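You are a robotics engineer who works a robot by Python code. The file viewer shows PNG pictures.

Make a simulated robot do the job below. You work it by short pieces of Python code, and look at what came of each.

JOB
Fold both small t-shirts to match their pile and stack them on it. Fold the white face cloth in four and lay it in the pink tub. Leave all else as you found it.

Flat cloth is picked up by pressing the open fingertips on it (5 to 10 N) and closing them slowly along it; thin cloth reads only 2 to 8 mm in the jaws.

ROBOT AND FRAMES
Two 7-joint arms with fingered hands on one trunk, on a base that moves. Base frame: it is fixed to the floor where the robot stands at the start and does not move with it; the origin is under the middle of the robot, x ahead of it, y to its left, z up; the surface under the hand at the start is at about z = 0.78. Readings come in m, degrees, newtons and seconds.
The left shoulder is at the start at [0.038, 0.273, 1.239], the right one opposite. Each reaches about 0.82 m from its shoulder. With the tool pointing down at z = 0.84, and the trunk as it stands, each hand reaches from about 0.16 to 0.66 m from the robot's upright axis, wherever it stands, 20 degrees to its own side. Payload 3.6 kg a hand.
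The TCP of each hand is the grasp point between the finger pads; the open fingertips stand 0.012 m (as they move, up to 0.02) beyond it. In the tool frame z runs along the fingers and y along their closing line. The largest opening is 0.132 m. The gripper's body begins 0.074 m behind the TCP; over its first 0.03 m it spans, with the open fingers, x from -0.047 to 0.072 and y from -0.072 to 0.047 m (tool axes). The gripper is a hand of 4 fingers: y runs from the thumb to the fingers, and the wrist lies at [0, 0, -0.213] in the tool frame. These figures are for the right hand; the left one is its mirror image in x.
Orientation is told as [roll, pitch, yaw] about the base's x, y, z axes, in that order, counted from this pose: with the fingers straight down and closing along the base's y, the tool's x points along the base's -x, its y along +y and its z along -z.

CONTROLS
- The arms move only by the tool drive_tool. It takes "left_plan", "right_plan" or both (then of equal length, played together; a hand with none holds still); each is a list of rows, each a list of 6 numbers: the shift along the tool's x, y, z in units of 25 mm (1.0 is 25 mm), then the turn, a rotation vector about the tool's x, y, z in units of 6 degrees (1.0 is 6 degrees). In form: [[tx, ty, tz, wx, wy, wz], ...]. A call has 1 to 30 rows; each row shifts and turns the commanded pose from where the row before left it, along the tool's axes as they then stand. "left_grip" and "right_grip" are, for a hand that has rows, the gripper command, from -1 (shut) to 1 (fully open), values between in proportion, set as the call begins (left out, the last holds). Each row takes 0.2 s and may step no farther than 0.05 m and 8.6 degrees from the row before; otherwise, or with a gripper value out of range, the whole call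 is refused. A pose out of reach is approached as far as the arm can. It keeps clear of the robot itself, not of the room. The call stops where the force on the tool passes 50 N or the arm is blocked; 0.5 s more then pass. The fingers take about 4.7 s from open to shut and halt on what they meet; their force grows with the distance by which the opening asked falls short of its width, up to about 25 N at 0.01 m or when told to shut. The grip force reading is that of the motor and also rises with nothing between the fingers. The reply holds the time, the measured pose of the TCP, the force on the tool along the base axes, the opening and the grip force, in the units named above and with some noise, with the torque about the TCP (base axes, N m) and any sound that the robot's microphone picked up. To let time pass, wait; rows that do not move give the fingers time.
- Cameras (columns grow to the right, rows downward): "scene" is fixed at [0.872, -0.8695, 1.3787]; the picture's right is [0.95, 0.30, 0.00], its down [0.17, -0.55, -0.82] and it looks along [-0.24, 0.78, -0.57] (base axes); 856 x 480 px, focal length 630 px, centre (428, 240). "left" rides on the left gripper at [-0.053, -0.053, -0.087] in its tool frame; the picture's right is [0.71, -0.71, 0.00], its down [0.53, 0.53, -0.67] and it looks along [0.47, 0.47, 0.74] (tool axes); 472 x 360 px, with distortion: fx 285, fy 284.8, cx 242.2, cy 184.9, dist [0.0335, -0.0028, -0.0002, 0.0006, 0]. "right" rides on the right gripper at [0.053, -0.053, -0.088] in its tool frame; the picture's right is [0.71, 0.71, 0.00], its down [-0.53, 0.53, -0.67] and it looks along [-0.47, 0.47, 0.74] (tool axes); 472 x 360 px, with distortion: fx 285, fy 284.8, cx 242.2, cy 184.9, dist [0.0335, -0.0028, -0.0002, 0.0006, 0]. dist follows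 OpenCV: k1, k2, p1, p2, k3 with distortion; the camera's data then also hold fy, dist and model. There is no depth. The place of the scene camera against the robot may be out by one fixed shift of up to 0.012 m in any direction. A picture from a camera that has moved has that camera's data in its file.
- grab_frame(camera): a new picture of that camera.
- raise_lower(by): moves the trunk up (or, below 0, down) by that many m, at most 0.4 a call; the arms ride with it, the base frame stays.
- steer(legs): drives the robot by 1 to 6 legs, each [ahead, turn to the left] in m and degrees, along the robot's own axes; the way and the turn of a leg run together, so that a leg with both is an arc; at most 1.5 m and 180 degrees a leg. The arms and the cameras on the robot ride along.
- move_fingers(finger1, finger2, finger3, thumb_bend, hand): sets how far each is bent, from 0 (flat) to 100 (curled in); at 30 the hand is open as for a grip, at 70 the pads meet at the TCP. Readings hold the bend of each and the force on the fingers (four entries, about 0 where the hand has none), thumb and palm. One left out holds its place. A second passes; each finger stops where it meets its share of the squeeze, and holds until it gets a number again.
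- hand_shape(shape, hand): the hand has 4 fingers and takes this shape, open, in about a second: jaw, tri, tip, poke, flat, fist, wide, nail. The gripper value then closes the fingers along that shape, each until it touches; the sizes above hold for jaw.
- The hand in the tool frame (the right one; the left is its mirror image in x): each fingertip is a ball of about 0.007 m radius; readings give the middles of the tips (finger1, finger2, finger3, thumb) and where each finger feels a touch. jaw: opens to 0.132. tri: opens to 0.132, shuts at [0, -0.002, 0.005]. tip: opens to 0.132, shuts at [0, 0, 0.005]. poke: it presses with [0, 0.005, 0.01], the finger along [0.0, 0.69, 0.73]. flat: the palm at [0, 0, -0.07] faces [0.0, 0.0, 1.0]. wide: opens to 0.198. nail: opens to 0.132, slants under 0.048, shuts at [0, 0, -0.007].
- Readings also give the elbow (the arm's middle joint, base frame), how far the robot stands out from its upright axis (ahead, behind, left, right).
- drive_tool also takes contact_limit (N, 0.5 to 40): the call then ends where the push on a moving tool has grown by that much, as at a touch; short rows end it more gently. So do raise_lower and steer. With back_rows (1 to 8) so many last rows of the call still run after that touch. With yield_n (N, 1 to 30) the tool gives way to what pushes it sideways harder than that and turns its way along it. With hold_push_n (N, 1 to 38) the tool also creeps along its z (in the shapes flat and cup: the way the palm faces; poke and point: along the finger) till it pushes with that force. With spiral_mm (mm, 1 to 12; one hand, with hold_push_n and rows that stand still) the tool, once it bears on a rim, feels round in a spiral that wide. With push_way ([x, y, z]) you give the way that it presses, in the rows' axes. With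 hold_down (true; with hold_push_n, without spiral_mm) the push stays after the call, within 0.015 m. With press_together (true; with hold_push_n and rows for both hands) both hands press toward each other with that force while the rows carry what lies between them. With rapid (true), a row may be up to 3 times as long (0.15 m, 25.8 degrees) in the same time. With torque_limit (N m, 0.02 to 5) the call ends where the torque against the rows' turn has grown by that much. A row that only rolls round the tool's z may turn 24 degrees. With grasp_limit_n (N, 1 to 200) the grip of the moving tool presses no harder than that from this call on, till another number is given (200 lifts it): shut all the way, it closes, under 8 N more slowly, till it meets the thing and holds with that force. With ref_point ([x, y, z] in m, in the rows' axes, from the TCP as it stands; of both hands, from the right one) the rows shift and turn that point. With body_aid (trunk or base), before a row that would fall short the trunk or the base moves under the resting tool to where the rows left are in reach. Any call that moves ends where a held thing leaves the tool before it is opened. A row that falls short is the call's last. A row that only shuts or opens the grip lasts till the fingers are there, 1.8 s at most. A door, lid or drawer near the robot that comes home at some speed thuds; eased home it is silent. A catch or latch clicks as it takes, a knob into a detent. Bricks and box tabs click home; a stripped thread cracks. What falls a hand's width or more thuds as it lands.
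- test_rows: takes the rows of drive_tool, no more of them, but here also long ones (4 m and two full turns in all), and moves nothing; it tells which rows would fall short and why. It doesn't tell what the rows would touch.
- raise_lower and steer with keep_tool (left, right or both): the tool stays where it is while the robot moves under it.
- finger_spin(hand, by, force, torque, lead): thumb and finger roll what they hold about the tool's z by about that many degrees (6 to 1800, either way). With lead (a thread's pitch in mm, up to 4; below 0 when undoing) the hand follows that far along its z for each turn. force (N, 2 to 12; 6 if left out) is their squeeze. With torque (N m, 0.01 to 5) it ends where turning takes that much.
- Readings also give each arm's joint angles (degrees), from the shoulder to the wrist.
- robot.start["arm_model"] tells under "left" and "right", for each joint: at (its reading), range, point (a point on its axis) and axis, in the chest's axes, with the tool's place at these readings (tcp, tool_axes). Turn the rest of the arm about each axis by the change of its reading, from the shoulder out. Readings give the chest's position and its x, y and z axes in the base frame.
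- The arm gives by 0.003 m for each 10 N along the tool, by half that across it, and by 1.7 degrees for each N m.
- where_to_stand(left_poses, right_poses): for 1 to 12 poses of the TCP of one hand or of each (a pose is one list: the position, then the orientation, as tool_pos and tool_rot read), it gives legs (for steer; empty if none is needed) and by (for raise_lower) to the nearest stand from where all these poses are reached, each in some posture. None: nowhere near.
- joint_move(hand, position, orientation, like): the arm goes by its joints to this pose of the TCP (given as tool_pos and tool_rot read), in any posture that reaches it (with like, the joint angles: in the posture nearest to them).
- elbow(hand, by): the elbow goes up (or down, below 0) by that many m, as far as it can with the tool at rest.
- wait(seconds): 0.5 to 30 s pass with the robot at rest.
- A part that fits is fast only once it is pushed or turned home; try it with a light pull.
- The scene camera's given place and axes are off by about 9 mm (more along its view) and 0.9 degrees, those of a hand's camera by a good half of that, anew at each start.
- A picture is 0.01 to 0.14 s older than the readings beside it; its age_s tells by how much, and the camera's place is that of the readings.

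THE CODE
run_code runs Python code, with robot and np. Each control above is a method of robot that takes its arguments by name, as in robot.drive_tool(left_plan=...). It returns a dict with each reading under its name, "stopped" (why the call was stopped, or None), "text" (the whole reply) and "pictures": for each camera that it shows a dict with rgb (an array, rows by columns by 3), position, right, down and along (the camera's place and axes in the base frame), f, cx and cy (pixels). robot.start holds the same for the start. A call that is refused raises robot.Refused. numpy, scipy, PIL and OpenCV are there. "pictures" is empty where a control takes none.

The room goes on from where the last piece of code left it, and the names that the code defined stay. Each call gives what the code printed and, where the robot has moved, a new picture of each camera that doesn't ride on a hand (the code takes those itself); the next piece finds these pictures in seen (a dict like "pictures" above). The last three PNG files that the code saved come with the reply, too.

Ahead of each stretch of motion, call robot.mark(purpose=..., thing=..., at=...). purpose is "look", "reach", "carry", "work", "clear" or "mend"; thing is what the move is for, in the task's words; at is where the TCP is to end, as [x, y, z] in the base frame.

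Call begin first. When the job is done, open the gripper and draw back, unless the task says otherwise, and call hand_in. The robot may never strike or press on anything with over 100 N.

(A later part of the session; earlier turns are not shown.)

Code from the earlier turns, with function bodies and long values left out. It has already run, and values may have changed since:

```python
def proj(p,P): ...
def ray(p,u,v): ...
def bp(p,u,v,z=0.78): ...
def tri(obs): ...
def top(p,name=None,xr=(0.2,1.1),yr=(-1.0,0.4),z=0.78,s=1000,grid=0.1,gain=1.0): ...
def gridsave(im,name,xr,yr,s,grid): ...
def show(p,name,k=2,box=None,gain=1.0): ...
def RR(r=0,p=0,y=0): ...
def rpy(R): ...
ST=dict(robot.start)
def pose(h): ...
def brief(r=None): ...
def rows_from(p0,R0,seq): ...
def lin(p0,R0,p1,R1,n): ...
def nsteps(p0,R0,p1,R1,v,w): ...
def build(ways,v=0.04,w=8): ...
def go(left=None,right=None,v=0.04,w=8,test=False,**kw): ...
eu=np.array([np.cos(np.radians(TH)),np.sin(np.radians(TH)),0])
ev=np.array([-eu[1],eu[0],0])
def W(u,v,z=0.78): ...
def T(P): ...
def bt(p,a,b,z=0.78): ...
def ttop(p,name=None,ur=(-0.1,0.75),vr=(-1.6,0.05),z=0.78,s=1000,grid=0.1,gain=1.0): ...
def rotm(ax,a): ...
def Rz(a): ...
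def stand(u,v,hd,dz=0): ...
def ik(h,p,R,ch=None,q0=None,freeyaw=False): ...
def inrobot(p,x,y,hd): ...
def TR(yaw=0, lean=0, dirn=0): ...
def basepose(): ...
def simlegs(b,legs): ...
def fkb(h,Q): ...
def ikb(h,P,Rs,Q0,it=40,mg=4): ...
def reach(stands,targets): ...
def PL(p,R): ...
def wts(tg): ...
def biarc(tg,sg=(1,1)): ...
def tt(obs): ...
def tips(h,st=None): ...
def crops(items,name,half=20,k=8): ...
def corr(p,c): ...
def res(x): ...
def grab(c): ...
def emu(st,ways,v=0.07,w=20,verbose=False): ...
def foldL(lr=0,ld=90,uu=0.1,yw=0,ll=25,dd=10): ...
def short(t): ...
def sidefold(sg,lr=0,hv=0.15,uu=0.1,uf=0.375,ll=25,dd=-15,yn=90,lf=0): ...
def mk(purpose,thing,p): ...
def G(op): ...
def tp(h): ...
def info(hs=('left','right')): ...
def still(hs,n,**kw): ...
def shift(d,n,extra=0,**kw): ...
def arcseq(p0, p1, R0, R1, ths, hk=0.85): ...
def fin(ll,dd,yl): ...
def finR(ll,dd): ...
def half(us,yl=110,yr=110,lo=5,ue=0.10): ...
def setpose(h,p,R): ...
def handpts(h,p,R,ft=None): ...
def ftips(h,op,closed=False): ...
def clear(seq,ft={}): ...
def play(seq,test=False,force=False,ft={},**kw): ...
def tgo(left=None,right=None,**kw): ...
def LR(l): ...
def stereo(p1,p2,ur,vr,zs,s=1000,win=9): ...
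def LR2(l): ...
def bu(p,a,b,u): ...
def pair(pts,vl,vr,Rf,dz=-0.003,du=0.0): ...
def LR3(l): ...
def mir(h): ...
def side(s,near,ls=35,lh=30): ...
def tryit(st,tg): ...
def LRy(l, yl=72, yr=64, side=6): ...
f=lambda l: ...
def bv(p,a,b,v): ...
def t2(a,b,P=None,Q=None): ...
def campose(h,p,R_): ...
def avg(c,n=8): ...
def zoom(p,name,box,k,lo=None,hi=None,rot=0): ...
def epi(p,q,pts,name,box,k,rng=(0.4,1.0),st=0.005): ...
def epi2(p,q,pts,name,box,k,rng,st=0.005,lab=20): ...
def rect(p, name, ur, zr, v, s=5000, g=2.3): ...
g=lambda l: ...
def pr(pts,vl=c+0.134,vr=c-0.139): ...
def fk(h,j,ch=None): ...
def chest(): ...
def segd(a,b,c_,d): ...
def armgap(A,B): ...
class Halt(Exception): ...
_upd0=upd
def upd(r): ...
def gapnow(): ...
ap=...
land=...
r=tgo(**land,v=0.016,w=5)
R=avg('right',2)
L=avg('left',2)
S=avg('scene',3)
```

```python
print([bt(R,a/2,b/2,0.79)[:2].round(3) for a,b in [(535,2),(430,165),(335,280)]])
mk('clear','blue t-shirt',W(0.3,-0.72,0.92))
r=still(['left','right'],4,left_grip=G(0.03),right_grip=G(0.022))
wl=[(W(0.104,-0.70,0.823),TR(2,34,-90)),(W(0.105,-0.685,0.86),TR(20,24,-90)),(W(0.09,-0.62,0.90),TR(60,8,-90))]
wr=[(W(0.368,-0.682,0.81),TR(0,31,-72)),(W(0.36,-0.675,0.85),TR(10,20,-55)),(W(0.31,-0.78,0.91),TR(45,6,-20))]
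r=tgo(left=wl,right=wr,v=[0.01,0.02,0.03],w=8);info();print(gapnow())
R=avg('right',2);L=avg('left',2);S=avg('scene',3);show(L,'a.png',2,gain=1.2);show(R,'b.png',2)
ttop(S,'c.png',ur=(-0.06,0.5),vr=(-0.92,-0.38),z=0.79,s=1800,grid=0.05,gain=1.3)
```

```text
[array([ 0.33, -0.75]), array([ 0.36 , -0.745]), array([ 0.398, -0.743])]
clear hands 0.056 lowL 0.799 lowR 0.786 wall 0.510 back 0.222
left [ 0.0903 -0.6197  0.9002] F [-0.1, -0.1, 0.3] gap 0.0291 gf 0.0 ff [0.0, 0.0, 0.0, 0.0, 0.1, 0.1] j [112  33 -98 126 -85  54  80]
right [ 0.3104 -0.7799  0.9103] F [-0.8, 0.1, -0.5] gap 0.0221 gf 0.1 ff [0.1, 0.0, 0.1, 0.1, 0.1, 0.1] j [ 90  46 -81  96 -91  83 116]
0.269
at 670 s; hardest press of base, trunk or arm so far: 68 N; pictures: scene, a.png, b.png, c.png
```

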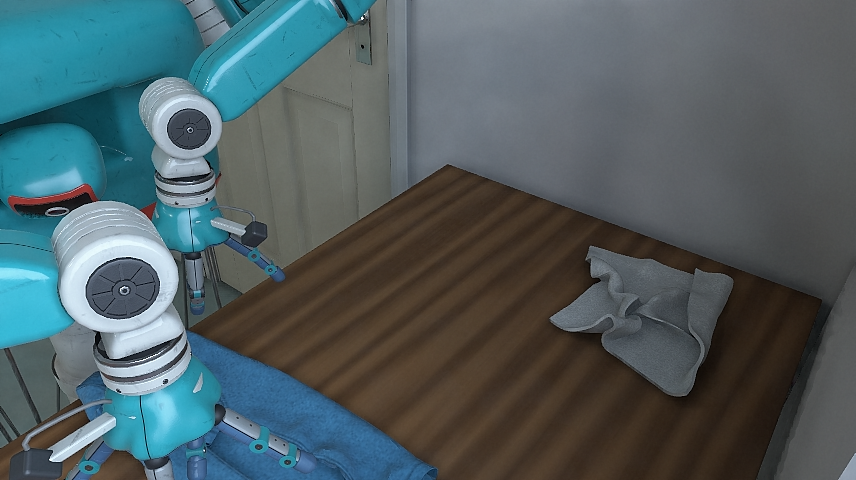

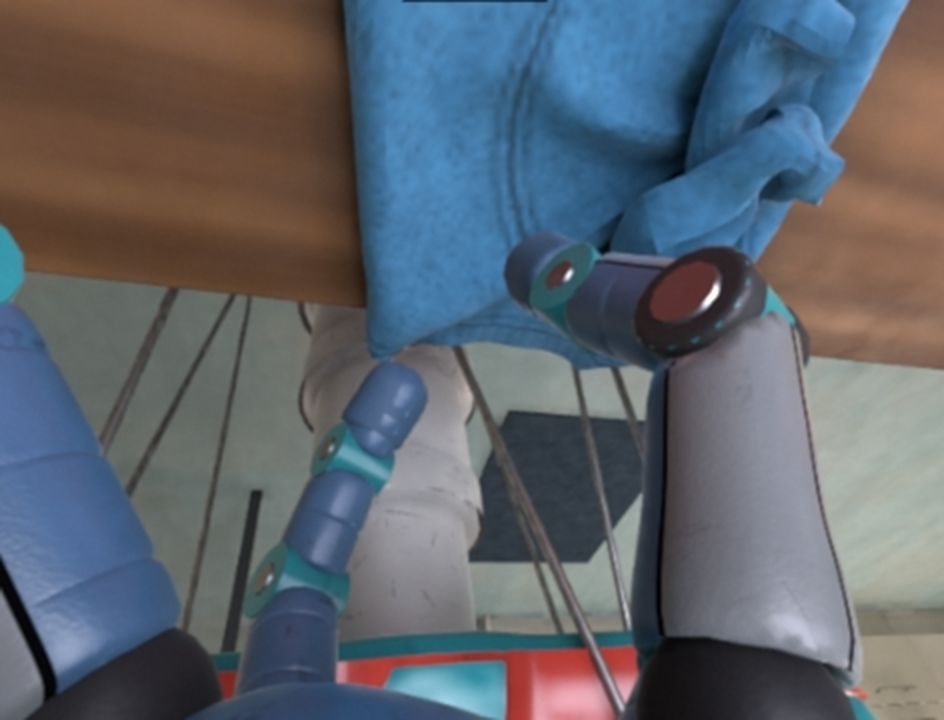

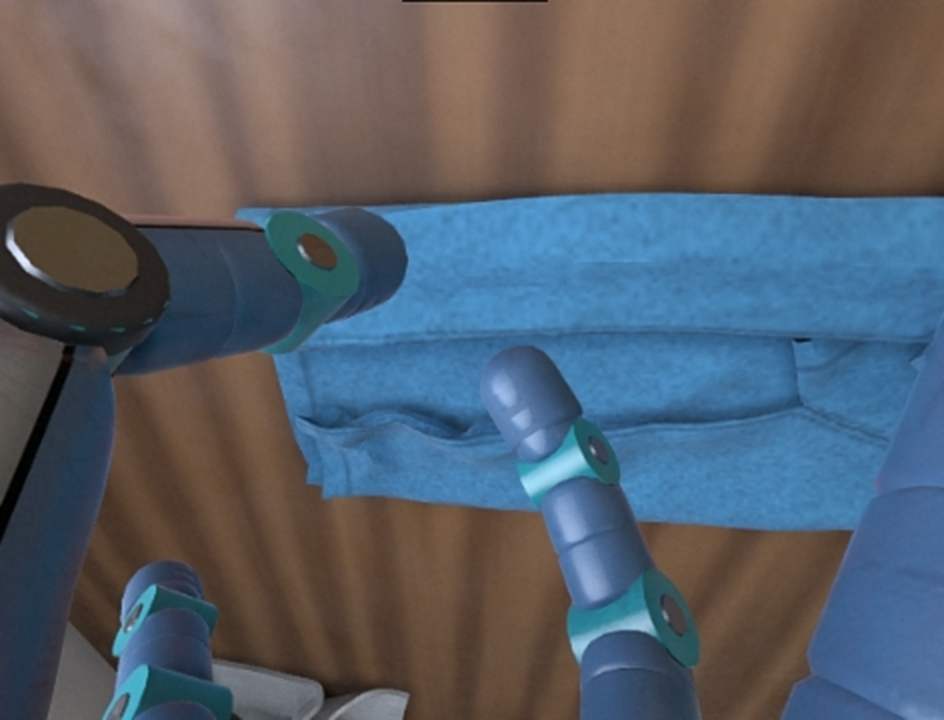

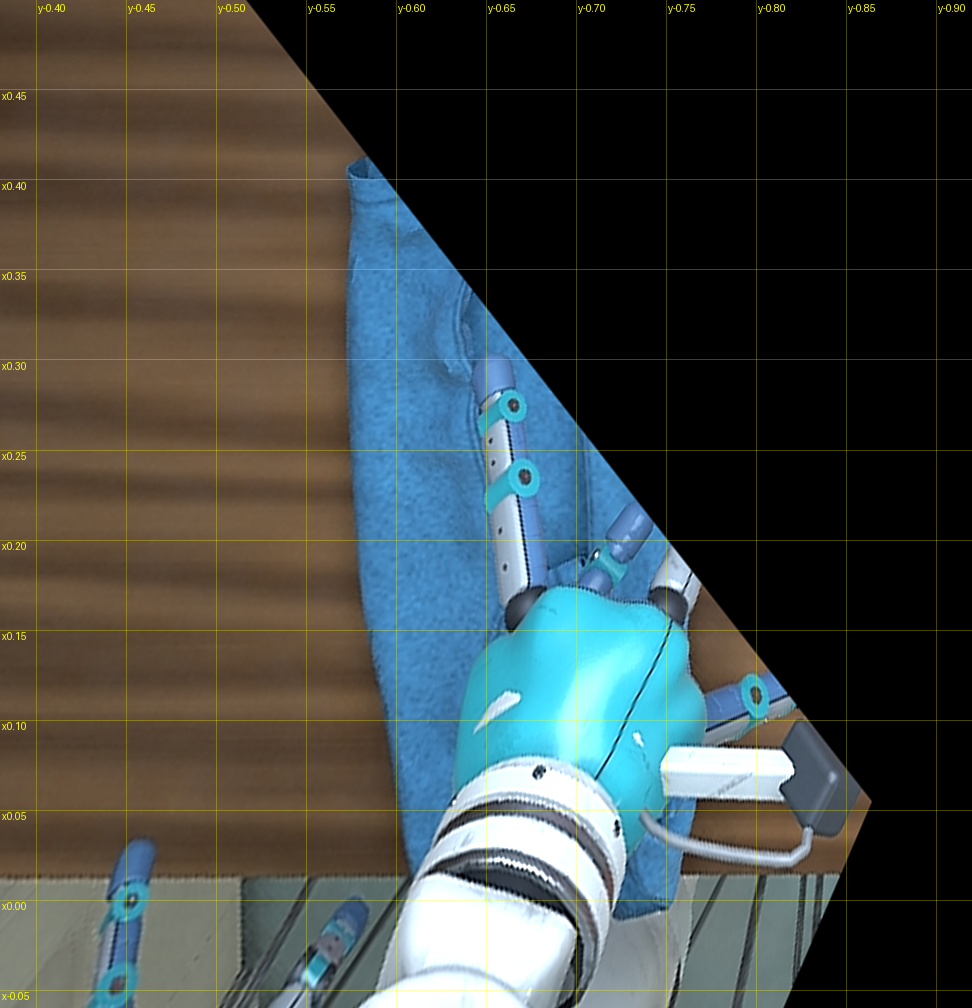

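```python
mk('work','blue t-shirt',W(0.105,-0.68,0.812))
La=L
r=tgo(left=[(W(0.07,-0.50,0.90),TR(74,4,-90))],right=[(W(0.115,-0.785,0.868),TR(88,0,0))],v=0.035,w=8,right_grip=G(0.04),left_grip=G(0.032));info();print(gapnow())
R=avg('right',2);L=avg('left',2);S=avg('scene',3);show(R,'b.png',2);zoom(S,'a.png',(0,280,330,480),4)
ttop(R,'c.png',ur=(-0.03,0.24),vr=(-0.84,-0.56),z=0.80,s=3500,grid=0.025,gain=1.0)
```

```text
clear hands 0.115 lowL 0.886 lowR 0.855 wall 0.400 back 0.321
left [ 0.0697 -0.5004  0.8996] F [0.0, 0.4, 0.2] gap 0.0298 gf 0.1 ff [0.0, 0.1, 0.0, 0.0, 0.0, 0.1] j [ 112   53 -105  143  -90   55   90]
right [ 0.1144 -0.7842  0.8682] F [-0.1, -0.2, -0.2] gap 0.0397 gf 0.0 ff [0.0, 0.0, 0.1, 0.0, 0.0, 0.0] j [ 84  51 -82 135 -97  80 106]
0.295
at 672 s; hardest press of base, trunk or arm so far: 68 N; pictures: scene, b.png, a.png, c.png
```

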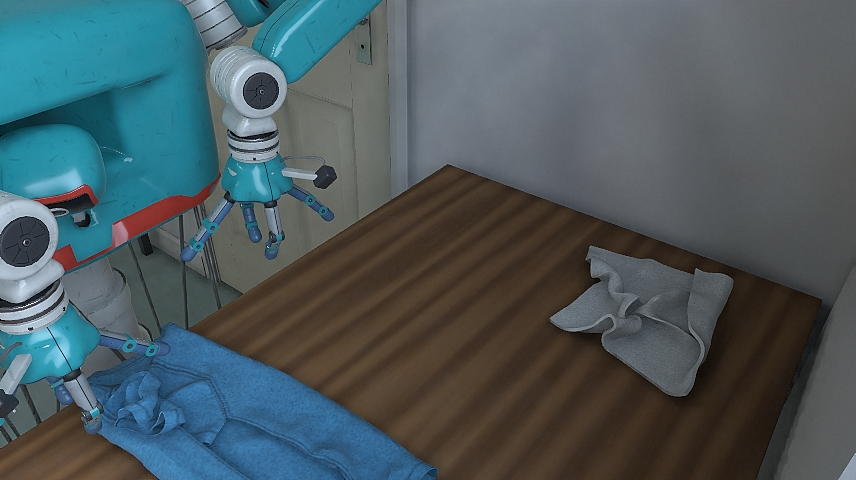

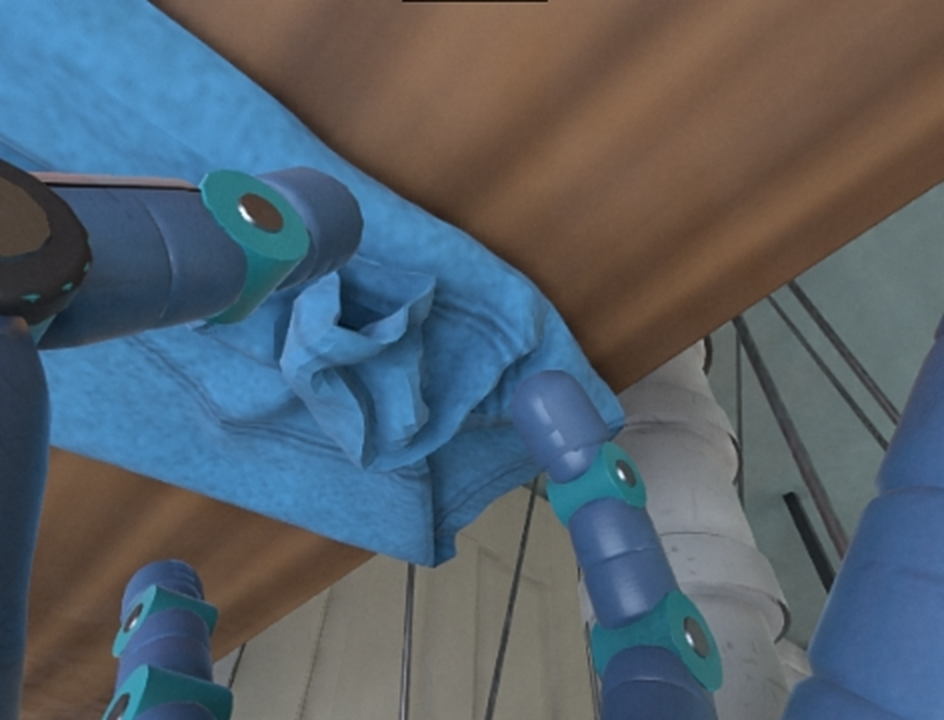

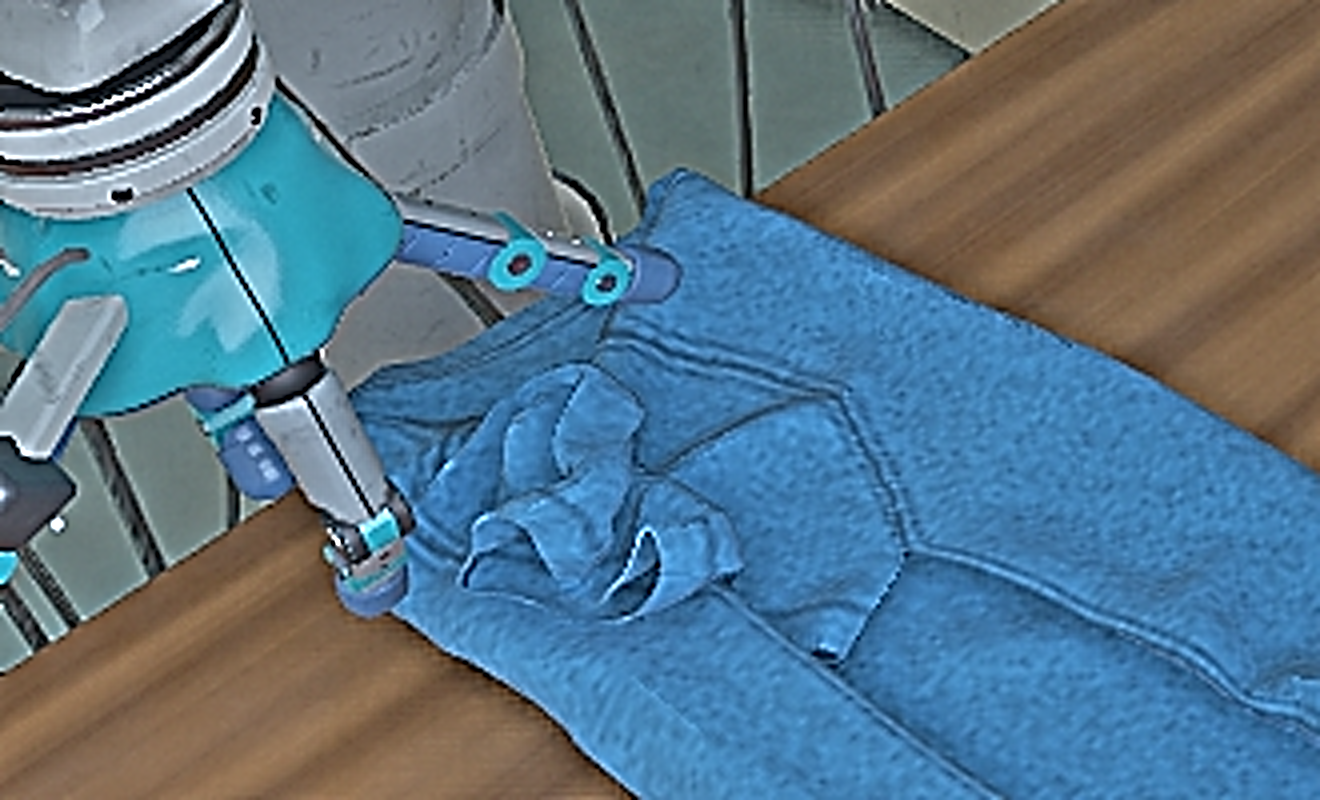

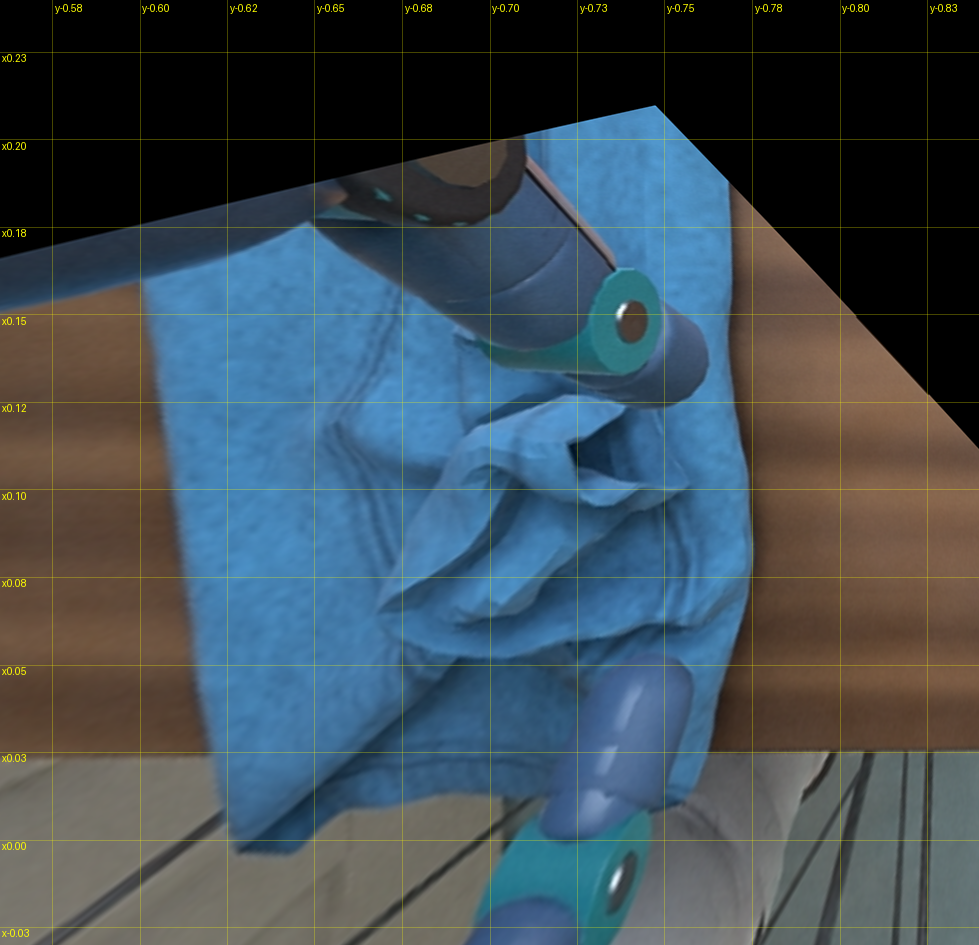

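```python
r=tgo(right=[(W(0.11,-0.778,0.816),TR(90)),(W(0.112,-0.72,0.815),None),(W(0.122,-0.66,0.812),TR(90)),(W(0.126,-0.635,0.812),None)],v=[0.018,0.012,0.012,0.012],right_grip=G(0.032));info(['right']);print(gapnow())
R=avg('right',2);S=avg('scene',3);show(R,'b.png',2);zoom(S,'a.png',(0,280,330,480),4)
```

```text
clear hands 0.034 lowL 0.886 lowR 0.799 wall 0.400 back 0.482
right [ 0.1274 -0.6354  0.8106] F [-0.2, -0.2, -0.3] gap 0.0326 gf 0.0 ff [0.0, 0.0, 0.1, 0.0, 0.0, 0.0] j [  84   21  -86  108 -101   80  107]
0.154
at 676 s; hardest press of base, trunk or arm so far: 68 N; pictures: scene, b.png, a.png
```

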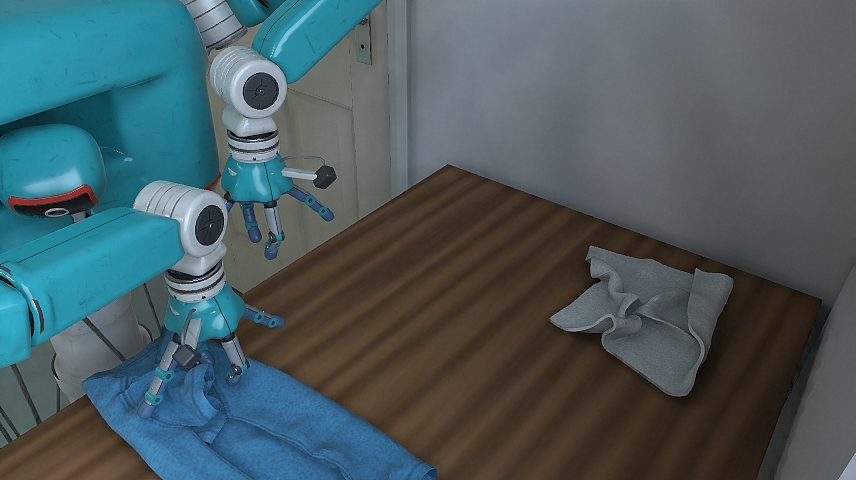

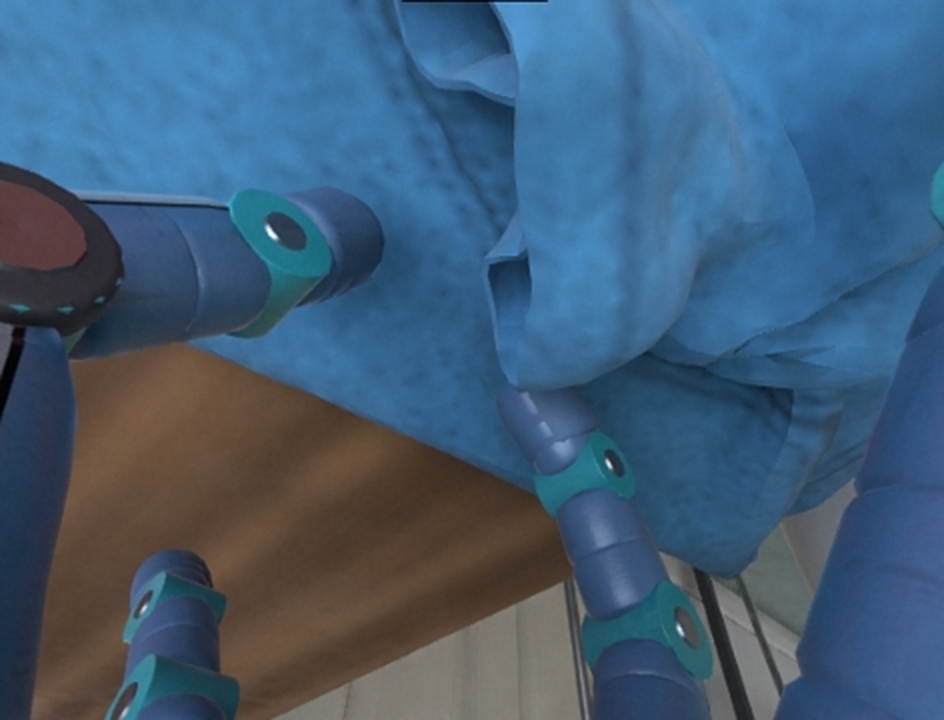

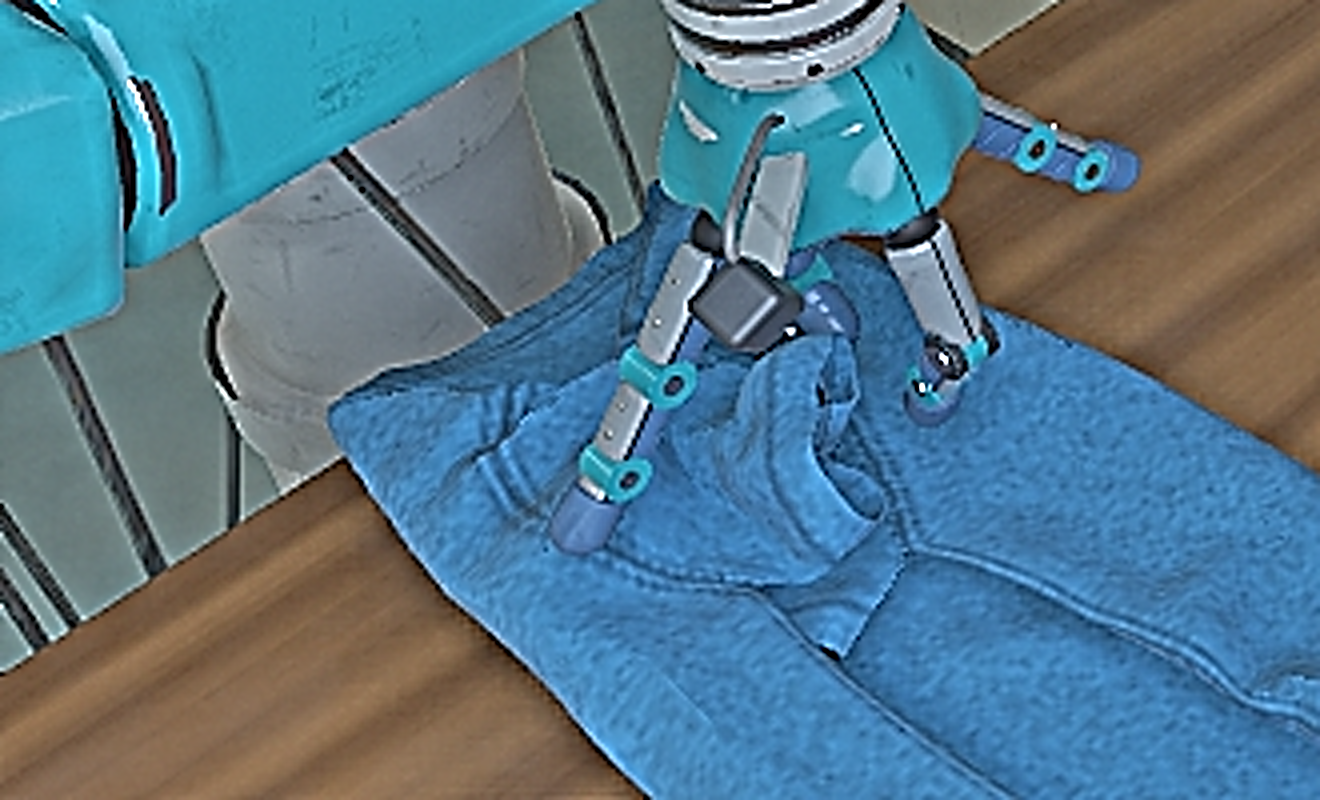

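```python
wr=[(W(0.10,-0.632,0.803),None),(W(0.088,-0.602,0.802),None),(W(0.085,-0.598,0.85),None)]
wl=[(W(0.10,-0.46,0.90),None),(W(0.115,-0.435,0.90),None),(W(0.115,-0.435,0.90),None)]
r=tgo(left=wl,right=wr,v=[0.014,0.01,0.02]);info();print(gapnow())
mk('reach','blue t-shirt',W(0.05,-0.62,0.80))
RL,RRr=LRy(0,66,60,6)
r=tgo(left=[(W(0.065,-0.575,0.875),RL)],right=[(W(0.06,-0.76,0.87),RRr)],v=0.03,left_grip=G(0.032),right_grip=G(0.032));info();print(gapnow())
R=avg('right',2);L=avg('left',2);S=avg('scene',3)
ttop(R,'b.png',ur=(-0.03,0.2),vr=(-0.82,-0.54),z=0.795,s=3500,grid=0.025,gain=1.0)
ttop(L,'a.png',ur=(-0.03,0.2),vr=(-0.82,-0.54),z=0.795,s=3500,grid=0.025,gain=1.2)
ttop(S,'c.png',ur=(-0.06,0.45),vr=(-0.85,-0.5),z=0.79,s=2000,grid=0.05,gain=1.3)
```

```text
clear hands 0.005 lowL 0.886 lowR 0.789 wall 0.335 back 0.478
left [ 0.1153 -0.4353  0.9003] F [0.0, 0.2, 0.0] gap 0.0298 gf 0.1 ff [0.0, 0.0, 0.0, 0.0, 0.0, 0.0] j [ 109   67 -109  138  -86   57   68]
right [ 0.0849 -0.5984  0.8507] F [-0.2, -0.2, -0.2] gap 0.0326 gf 0.0 ff [0.0, 0.0, 0.0, 0.1, 0.0, 0.0] j [ 88  14 -81 110 -97  84 115]
0.173
clear hands 0.005 lowL 0.861 lowR 0.839 wall 0.343 back 0.480
left [ 0.0643 -0.5746  0.8753] F [0.0, 0.1, 0.0] gap 0.0298 gf 0.1 ff [0.0, 0.1, 0.0, 0.0, 0.0, 0.1] j [ 109   37 -102  136  -95   54   93]
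right [ 0.0603 -0.7601  0.8704] F [0.0, 0.1, -0.5] gap 0.0326 gf 0.0 ff [0.1, 0.0, 0.0, 0.0, 0.1, 0.0] j [  60   40  -60  144 -105  101  140]
0.208
at 681 s; hardest press of base, trunk or arm so far: 68 N; pictures: scene, b.png, a.png, c.png
```

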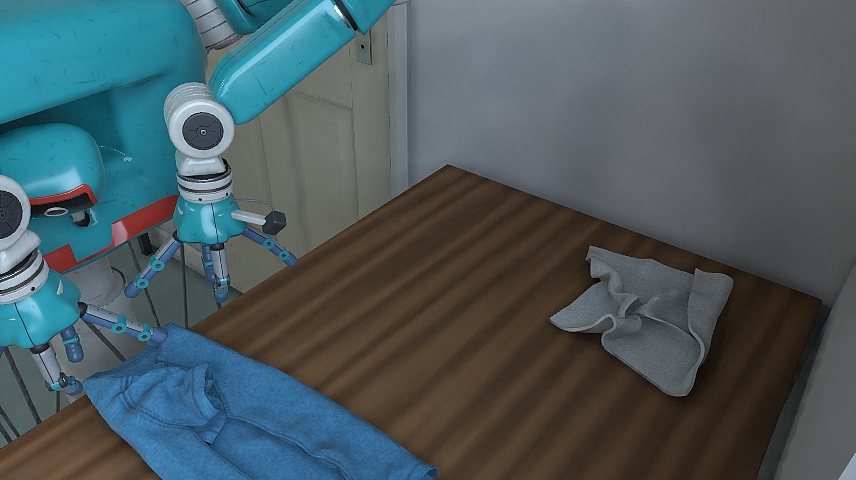

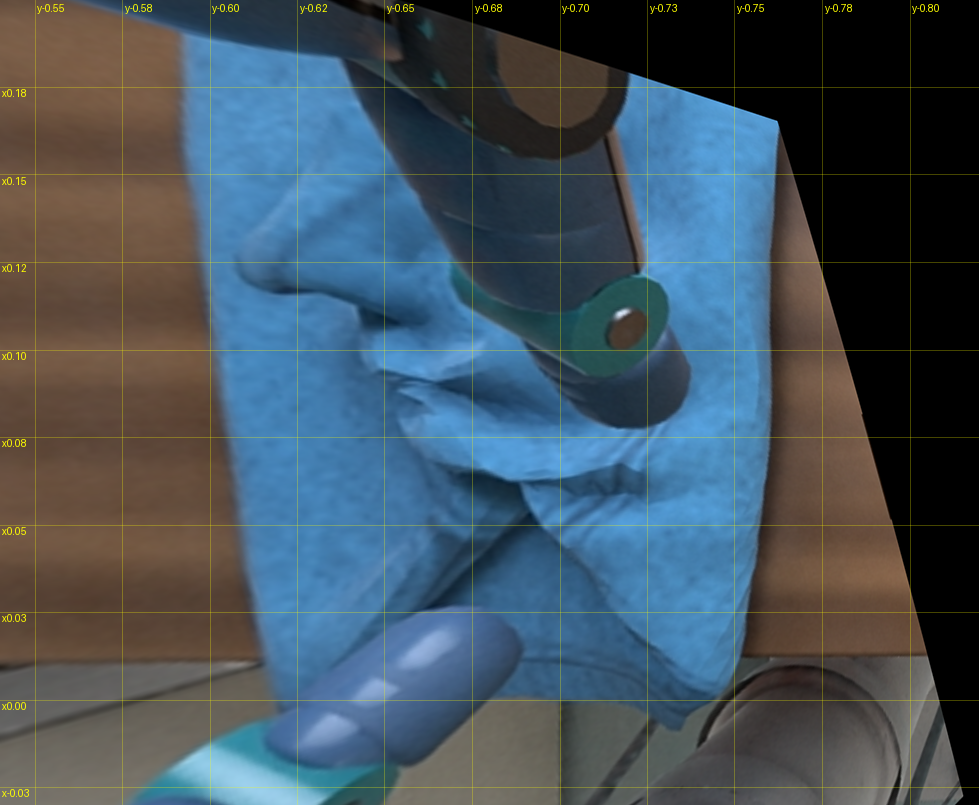

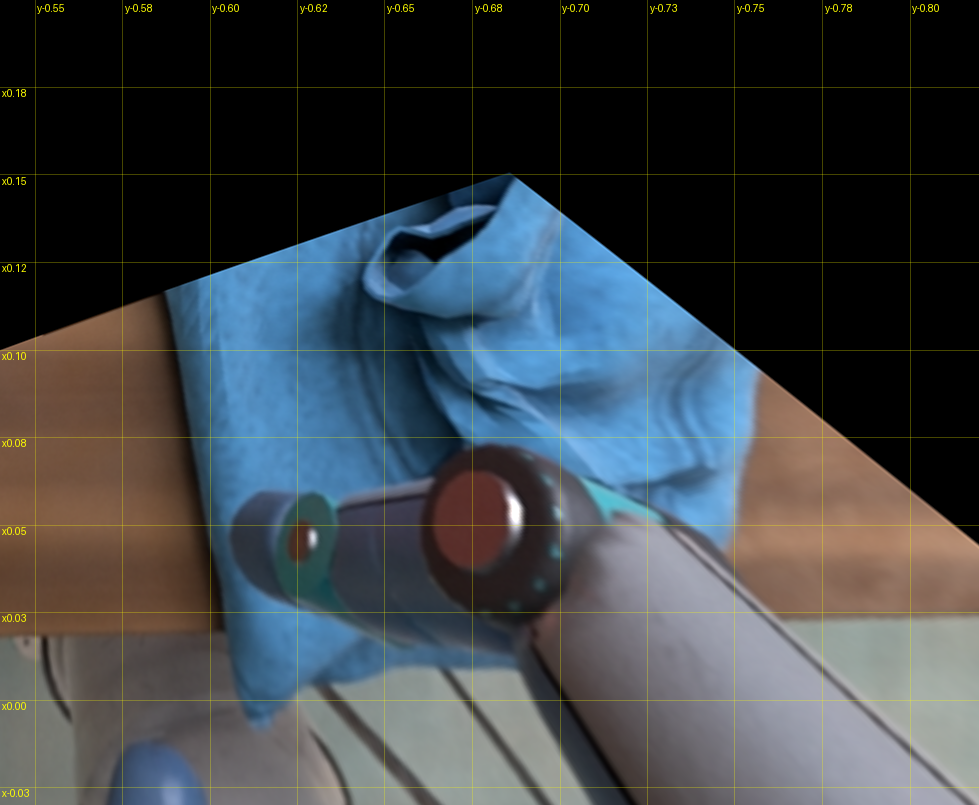

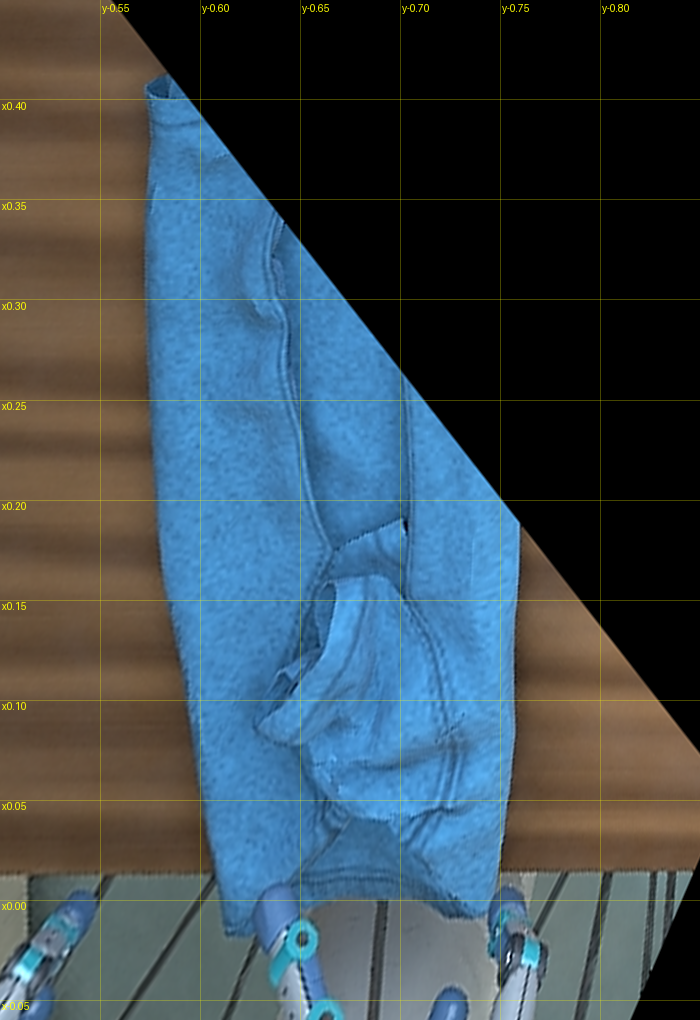

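```python
ft={'left':ftips('left',0.032),'right':ftips('right',0.032)}
for yl,yr,sd in [(66,60,6),(60,60,6),(60,56,8),(55,55,6),(50,50,6)]:
    RL,RRr=LRy(0,yl,yr,sd)
    wl=[(W(0.05,-0.632,0.84),RL),(W(0.05,-0.636,0.803),RL)];wr=[(W(0.05,-0.738,0.84),RRr),(W(0.05,-0.735,0.80),RRr)]
    seq=build({'left':wl,'right':wr},0.02,6);print(yl,yr,sd,clear(seq,ft).round(3),robot.test_rows(**{h+'_plan':rows_from(*pose(h),seq[h]) for h in seq})['text'].split('\n')[0][:160])
```

```text
66 60 6 [-0.016  0.79   0.786  0.486  0.526] every row is in reach
60 60 6 [-0.01   0.789  0.786  0.486  0.525] every row is in reach
60 56 8 [-0.011  0.789  0.786  0.486  0.525] every row is in reach
55 55 6 [-0.006  0.789  0.786  0.487  0.525] every row is in reach
50 50 6 [0.    0.789 0.786 0.487 0.525] every row is in reach
at 681 s; hardest press of base, trunk or arm so far: 68 N; pictures: scene
```

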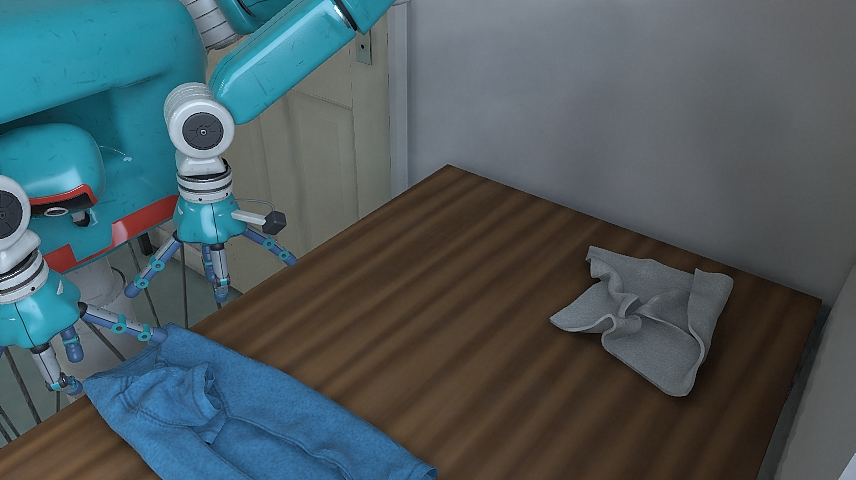

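```python
RL,RRr=LRy(0,62,60,5)
wl=[(W(0.042,-0.625,0.84),RL),(W(0.042,-0.628,0.803),RL)];wr=[(W(0.082,-0.744,0.84),RRr),(W(0.082,-0.742,0.802),RRr)]
seq=build({'left':wl,'right':wr},0.02,6);cl=clear(seq,ft);print(cl.round(3));assert cl[0]>0.008
mk('work','blue t-shirt',W(0.042,-0.595,0.798))
r=tgo(left=wl,right=wr,v=[0.025,0.016],ft=ft);print(gapnow())
r=still(['left','right'],5,hold_push_n=2.5);info()
r=shift({'left':0.034*ev,'right':-0.004*ev},6,hold_push_n=2.5);info()
R=avg('right',2);L=avg('left',2);S=avg('scene',3)
show(L,'a.png',2,gain=1.2);show(R,'b.png',2)
ttop(S,'c.png',ur=(-0.06,0.45),vr=(-0.85,-0.5),z=0.79,s=2000,grid=0.05,gain=1.3)
```

```text
[0.02  0.79  0.789 0.486 0.526]
clear hands 0.020 lowL 0.790 lowR 0.789 wall 0.487 back 0.527
0.137
left [ 0.0423 -0.6289  0.7994] F [0.2, 0.9, 1.4] gap 0.0307 gf 0.0 ff [0.0, 0.0, 0.0, 0.1, 0.0, 0.0] j [ 102   18 -106  125 -105   54  101]
right [ 0.0815 -0.7412  0.7978] F [0.1, 0.3, 0.5] gap 0.031 gf 0.1 ff [0.1, 0.0, 0.1, 0.1, 0.0, 0.0] j [  55   37  -70  134 -119   96  133]
left [ 0.0426 -0.5947  0.798 ] F [0.0, -0.6, 2.0] gap 0.0301 gf 0.0 ff [0.0, 0.0, 0.0, 0.1, 0.0, 0.1] j [ 101   24 -108  131 -109   54  101]
right [ 0.0819 -0.7452  0.7939] F [0.3, 0.8, 1.4] gap 0.0339 gf 2.2 ff [0.0, 0.0, 0.1, 0.0, 0.1, 0.1] j [  54   38  -70  134 -120   95  132]
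at 686 s; hardest press of base, trunk or arm so far: 68 N; pictures: scene, a.png, b.png, c.png
```

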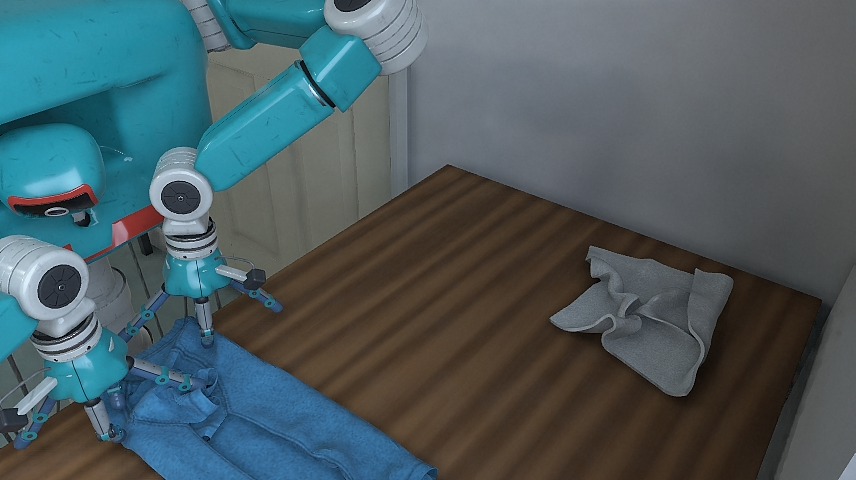

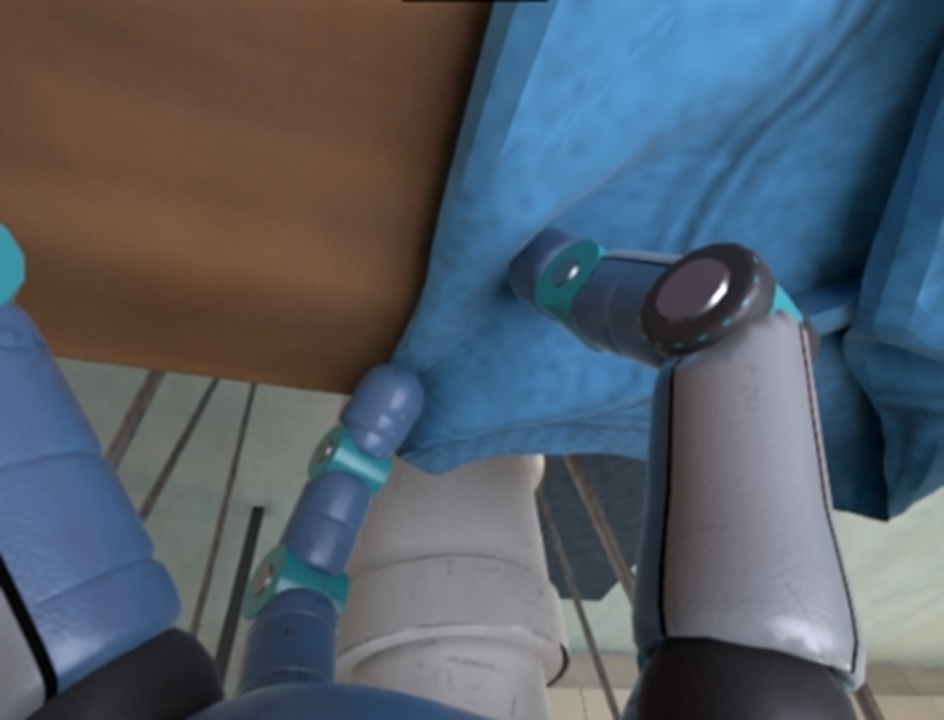

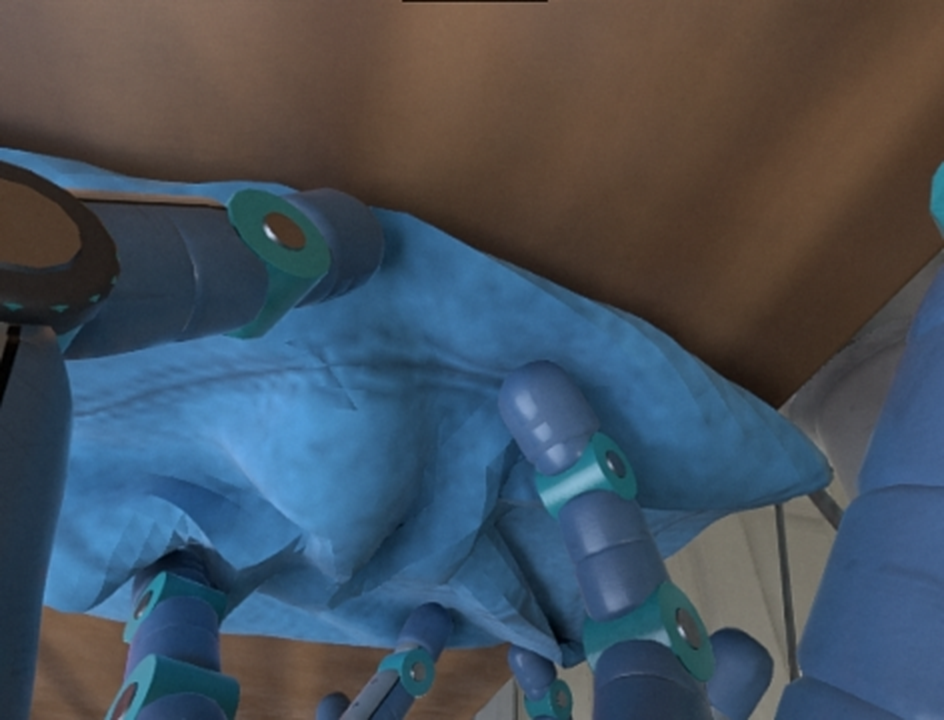

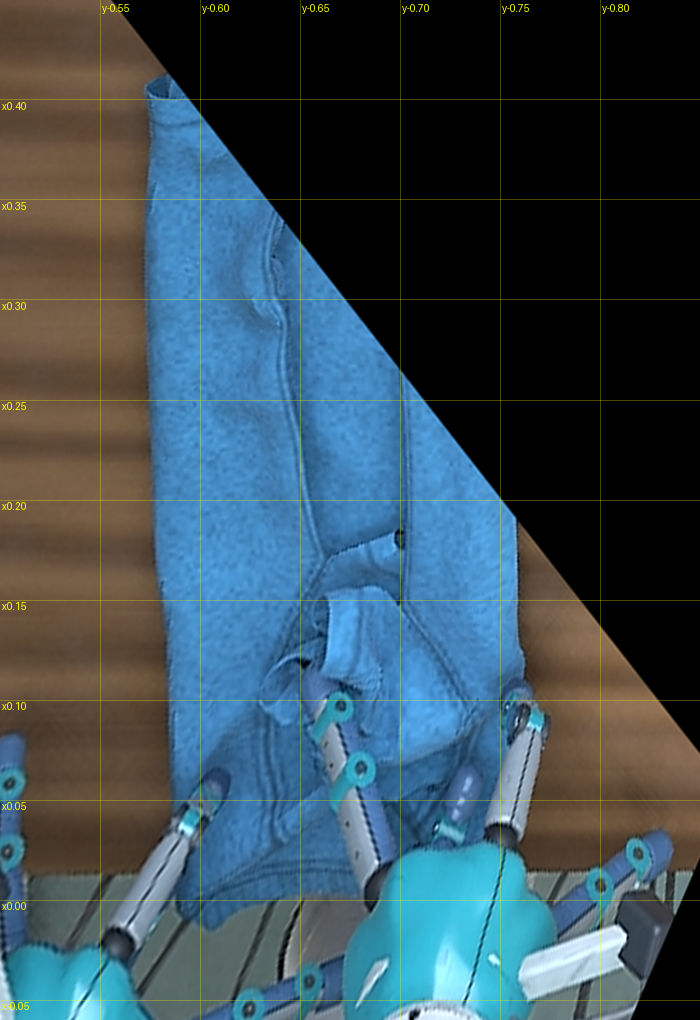

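```python
mk('reach','blue t-shirt',W(0.046,-0.603,0.798))
RL,RRr=LRy(0,70,64,5)
wl=[(W(0.043,-0.597,0.815),RL),(W(0.046,-0.603,0.815),RL),(W(0.046,-0.603,0.802),RL)]
wr=[(W(0.08,-0.745,0.822),RRr),(W(0.046,-0.739,0.818),RRr),(W(0.046,-0.738,0.799),RRr)]
r=tgo(left=wl,right=wr,v=0.018,ft=ft);print(gapnow())
r=still(['left','right'],7,hold_push_n=7);info()
r=shift({'left':0.009*eu,'right':0.009*eu},5,extra=3,hold_push_n=7,left_grip=-1,right_grip=-1);info()
mk('work','blue t-shirt',W(0.31,-0.595,0.83))
f=lambda l:LRy(l,72,65,6)
wl,wr=pair([(0.054,0.84,-3)],-0.602,-0.739,f)
r=tgo(left=wl,right=wr,v=0.014,w=5);info()
R=avg('right',2);L=avg('left',2);S=avg('scene',3)
show(L,'a.png',2,gain=1.2);show(R,'b.png',2);zoom(S,'c.png',(0,250,450,480),3)
```

```text
clear hands 0.014 lowL 0.788 lowR 0.785 wall 0.501 back 0.542
0.153
left [ 0.0457 -0.6036  0.7974] F [0.8, 2.4, 9.8] gap 0.0307 gf 0.1 ff [0.0, 0.1, 0.1, 0.0, 0.0, 0.1] j [ 100   23 -106  128 -108   55  107]
right [ 0.0455 -0.7373  0.7945] F [0.7, -0.6, 7.8] gap 0.0298 gf 0.1 ff [0.0, 0.0, 0.0, 0.1, 0.1, 0.1] j [  54   34  -73  138 -122   98  135]
left [ 0.0551 -0.6042  0.7972] F [-0.1, -0.6, 4.3] gap 0.0035 gf 24.7 ff [0.1, 0.0, 0.0, 0.1, 0.0, 0.0] j [ 100   24 -106  127 -107   55  104]
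right [ 0.0541 -0.7368  0.7944] F [-0.3, 0.7, 4.4] gap 0.0029 gf 25.0 ff [0.0, 0.0, 0.0, 0.0, 0.1, 0.0] j [  54   35  -72  136 -121   97  134]
clear hands 0.020 lowL 0.789 lowR 0.785 wall 0.509 back 0.533
left [ 0.0541 -0.6014  0.8385] F [-0.3, 0.1, -0.2] gap 0.0035 gf 25.1 ff [0.1, 0.0, 0.0, 0.0, 0.1, 0.0] j [ 103   29 -101  130  -97   55  100]
right [ 0.054  -0.7398  0.8352] F [0.5, 0.1, -0.4] gap 0.0029 gf 24.7 ff [0.0, 0.0, 0.1, 0.0, 0.0, 0.0] j [  57   36  -65  139 -111   99  134]
at 695 s; hardest press of base, trunk or arm so far: 68 N; pictures: scene, a.png, b.png, c.png
```

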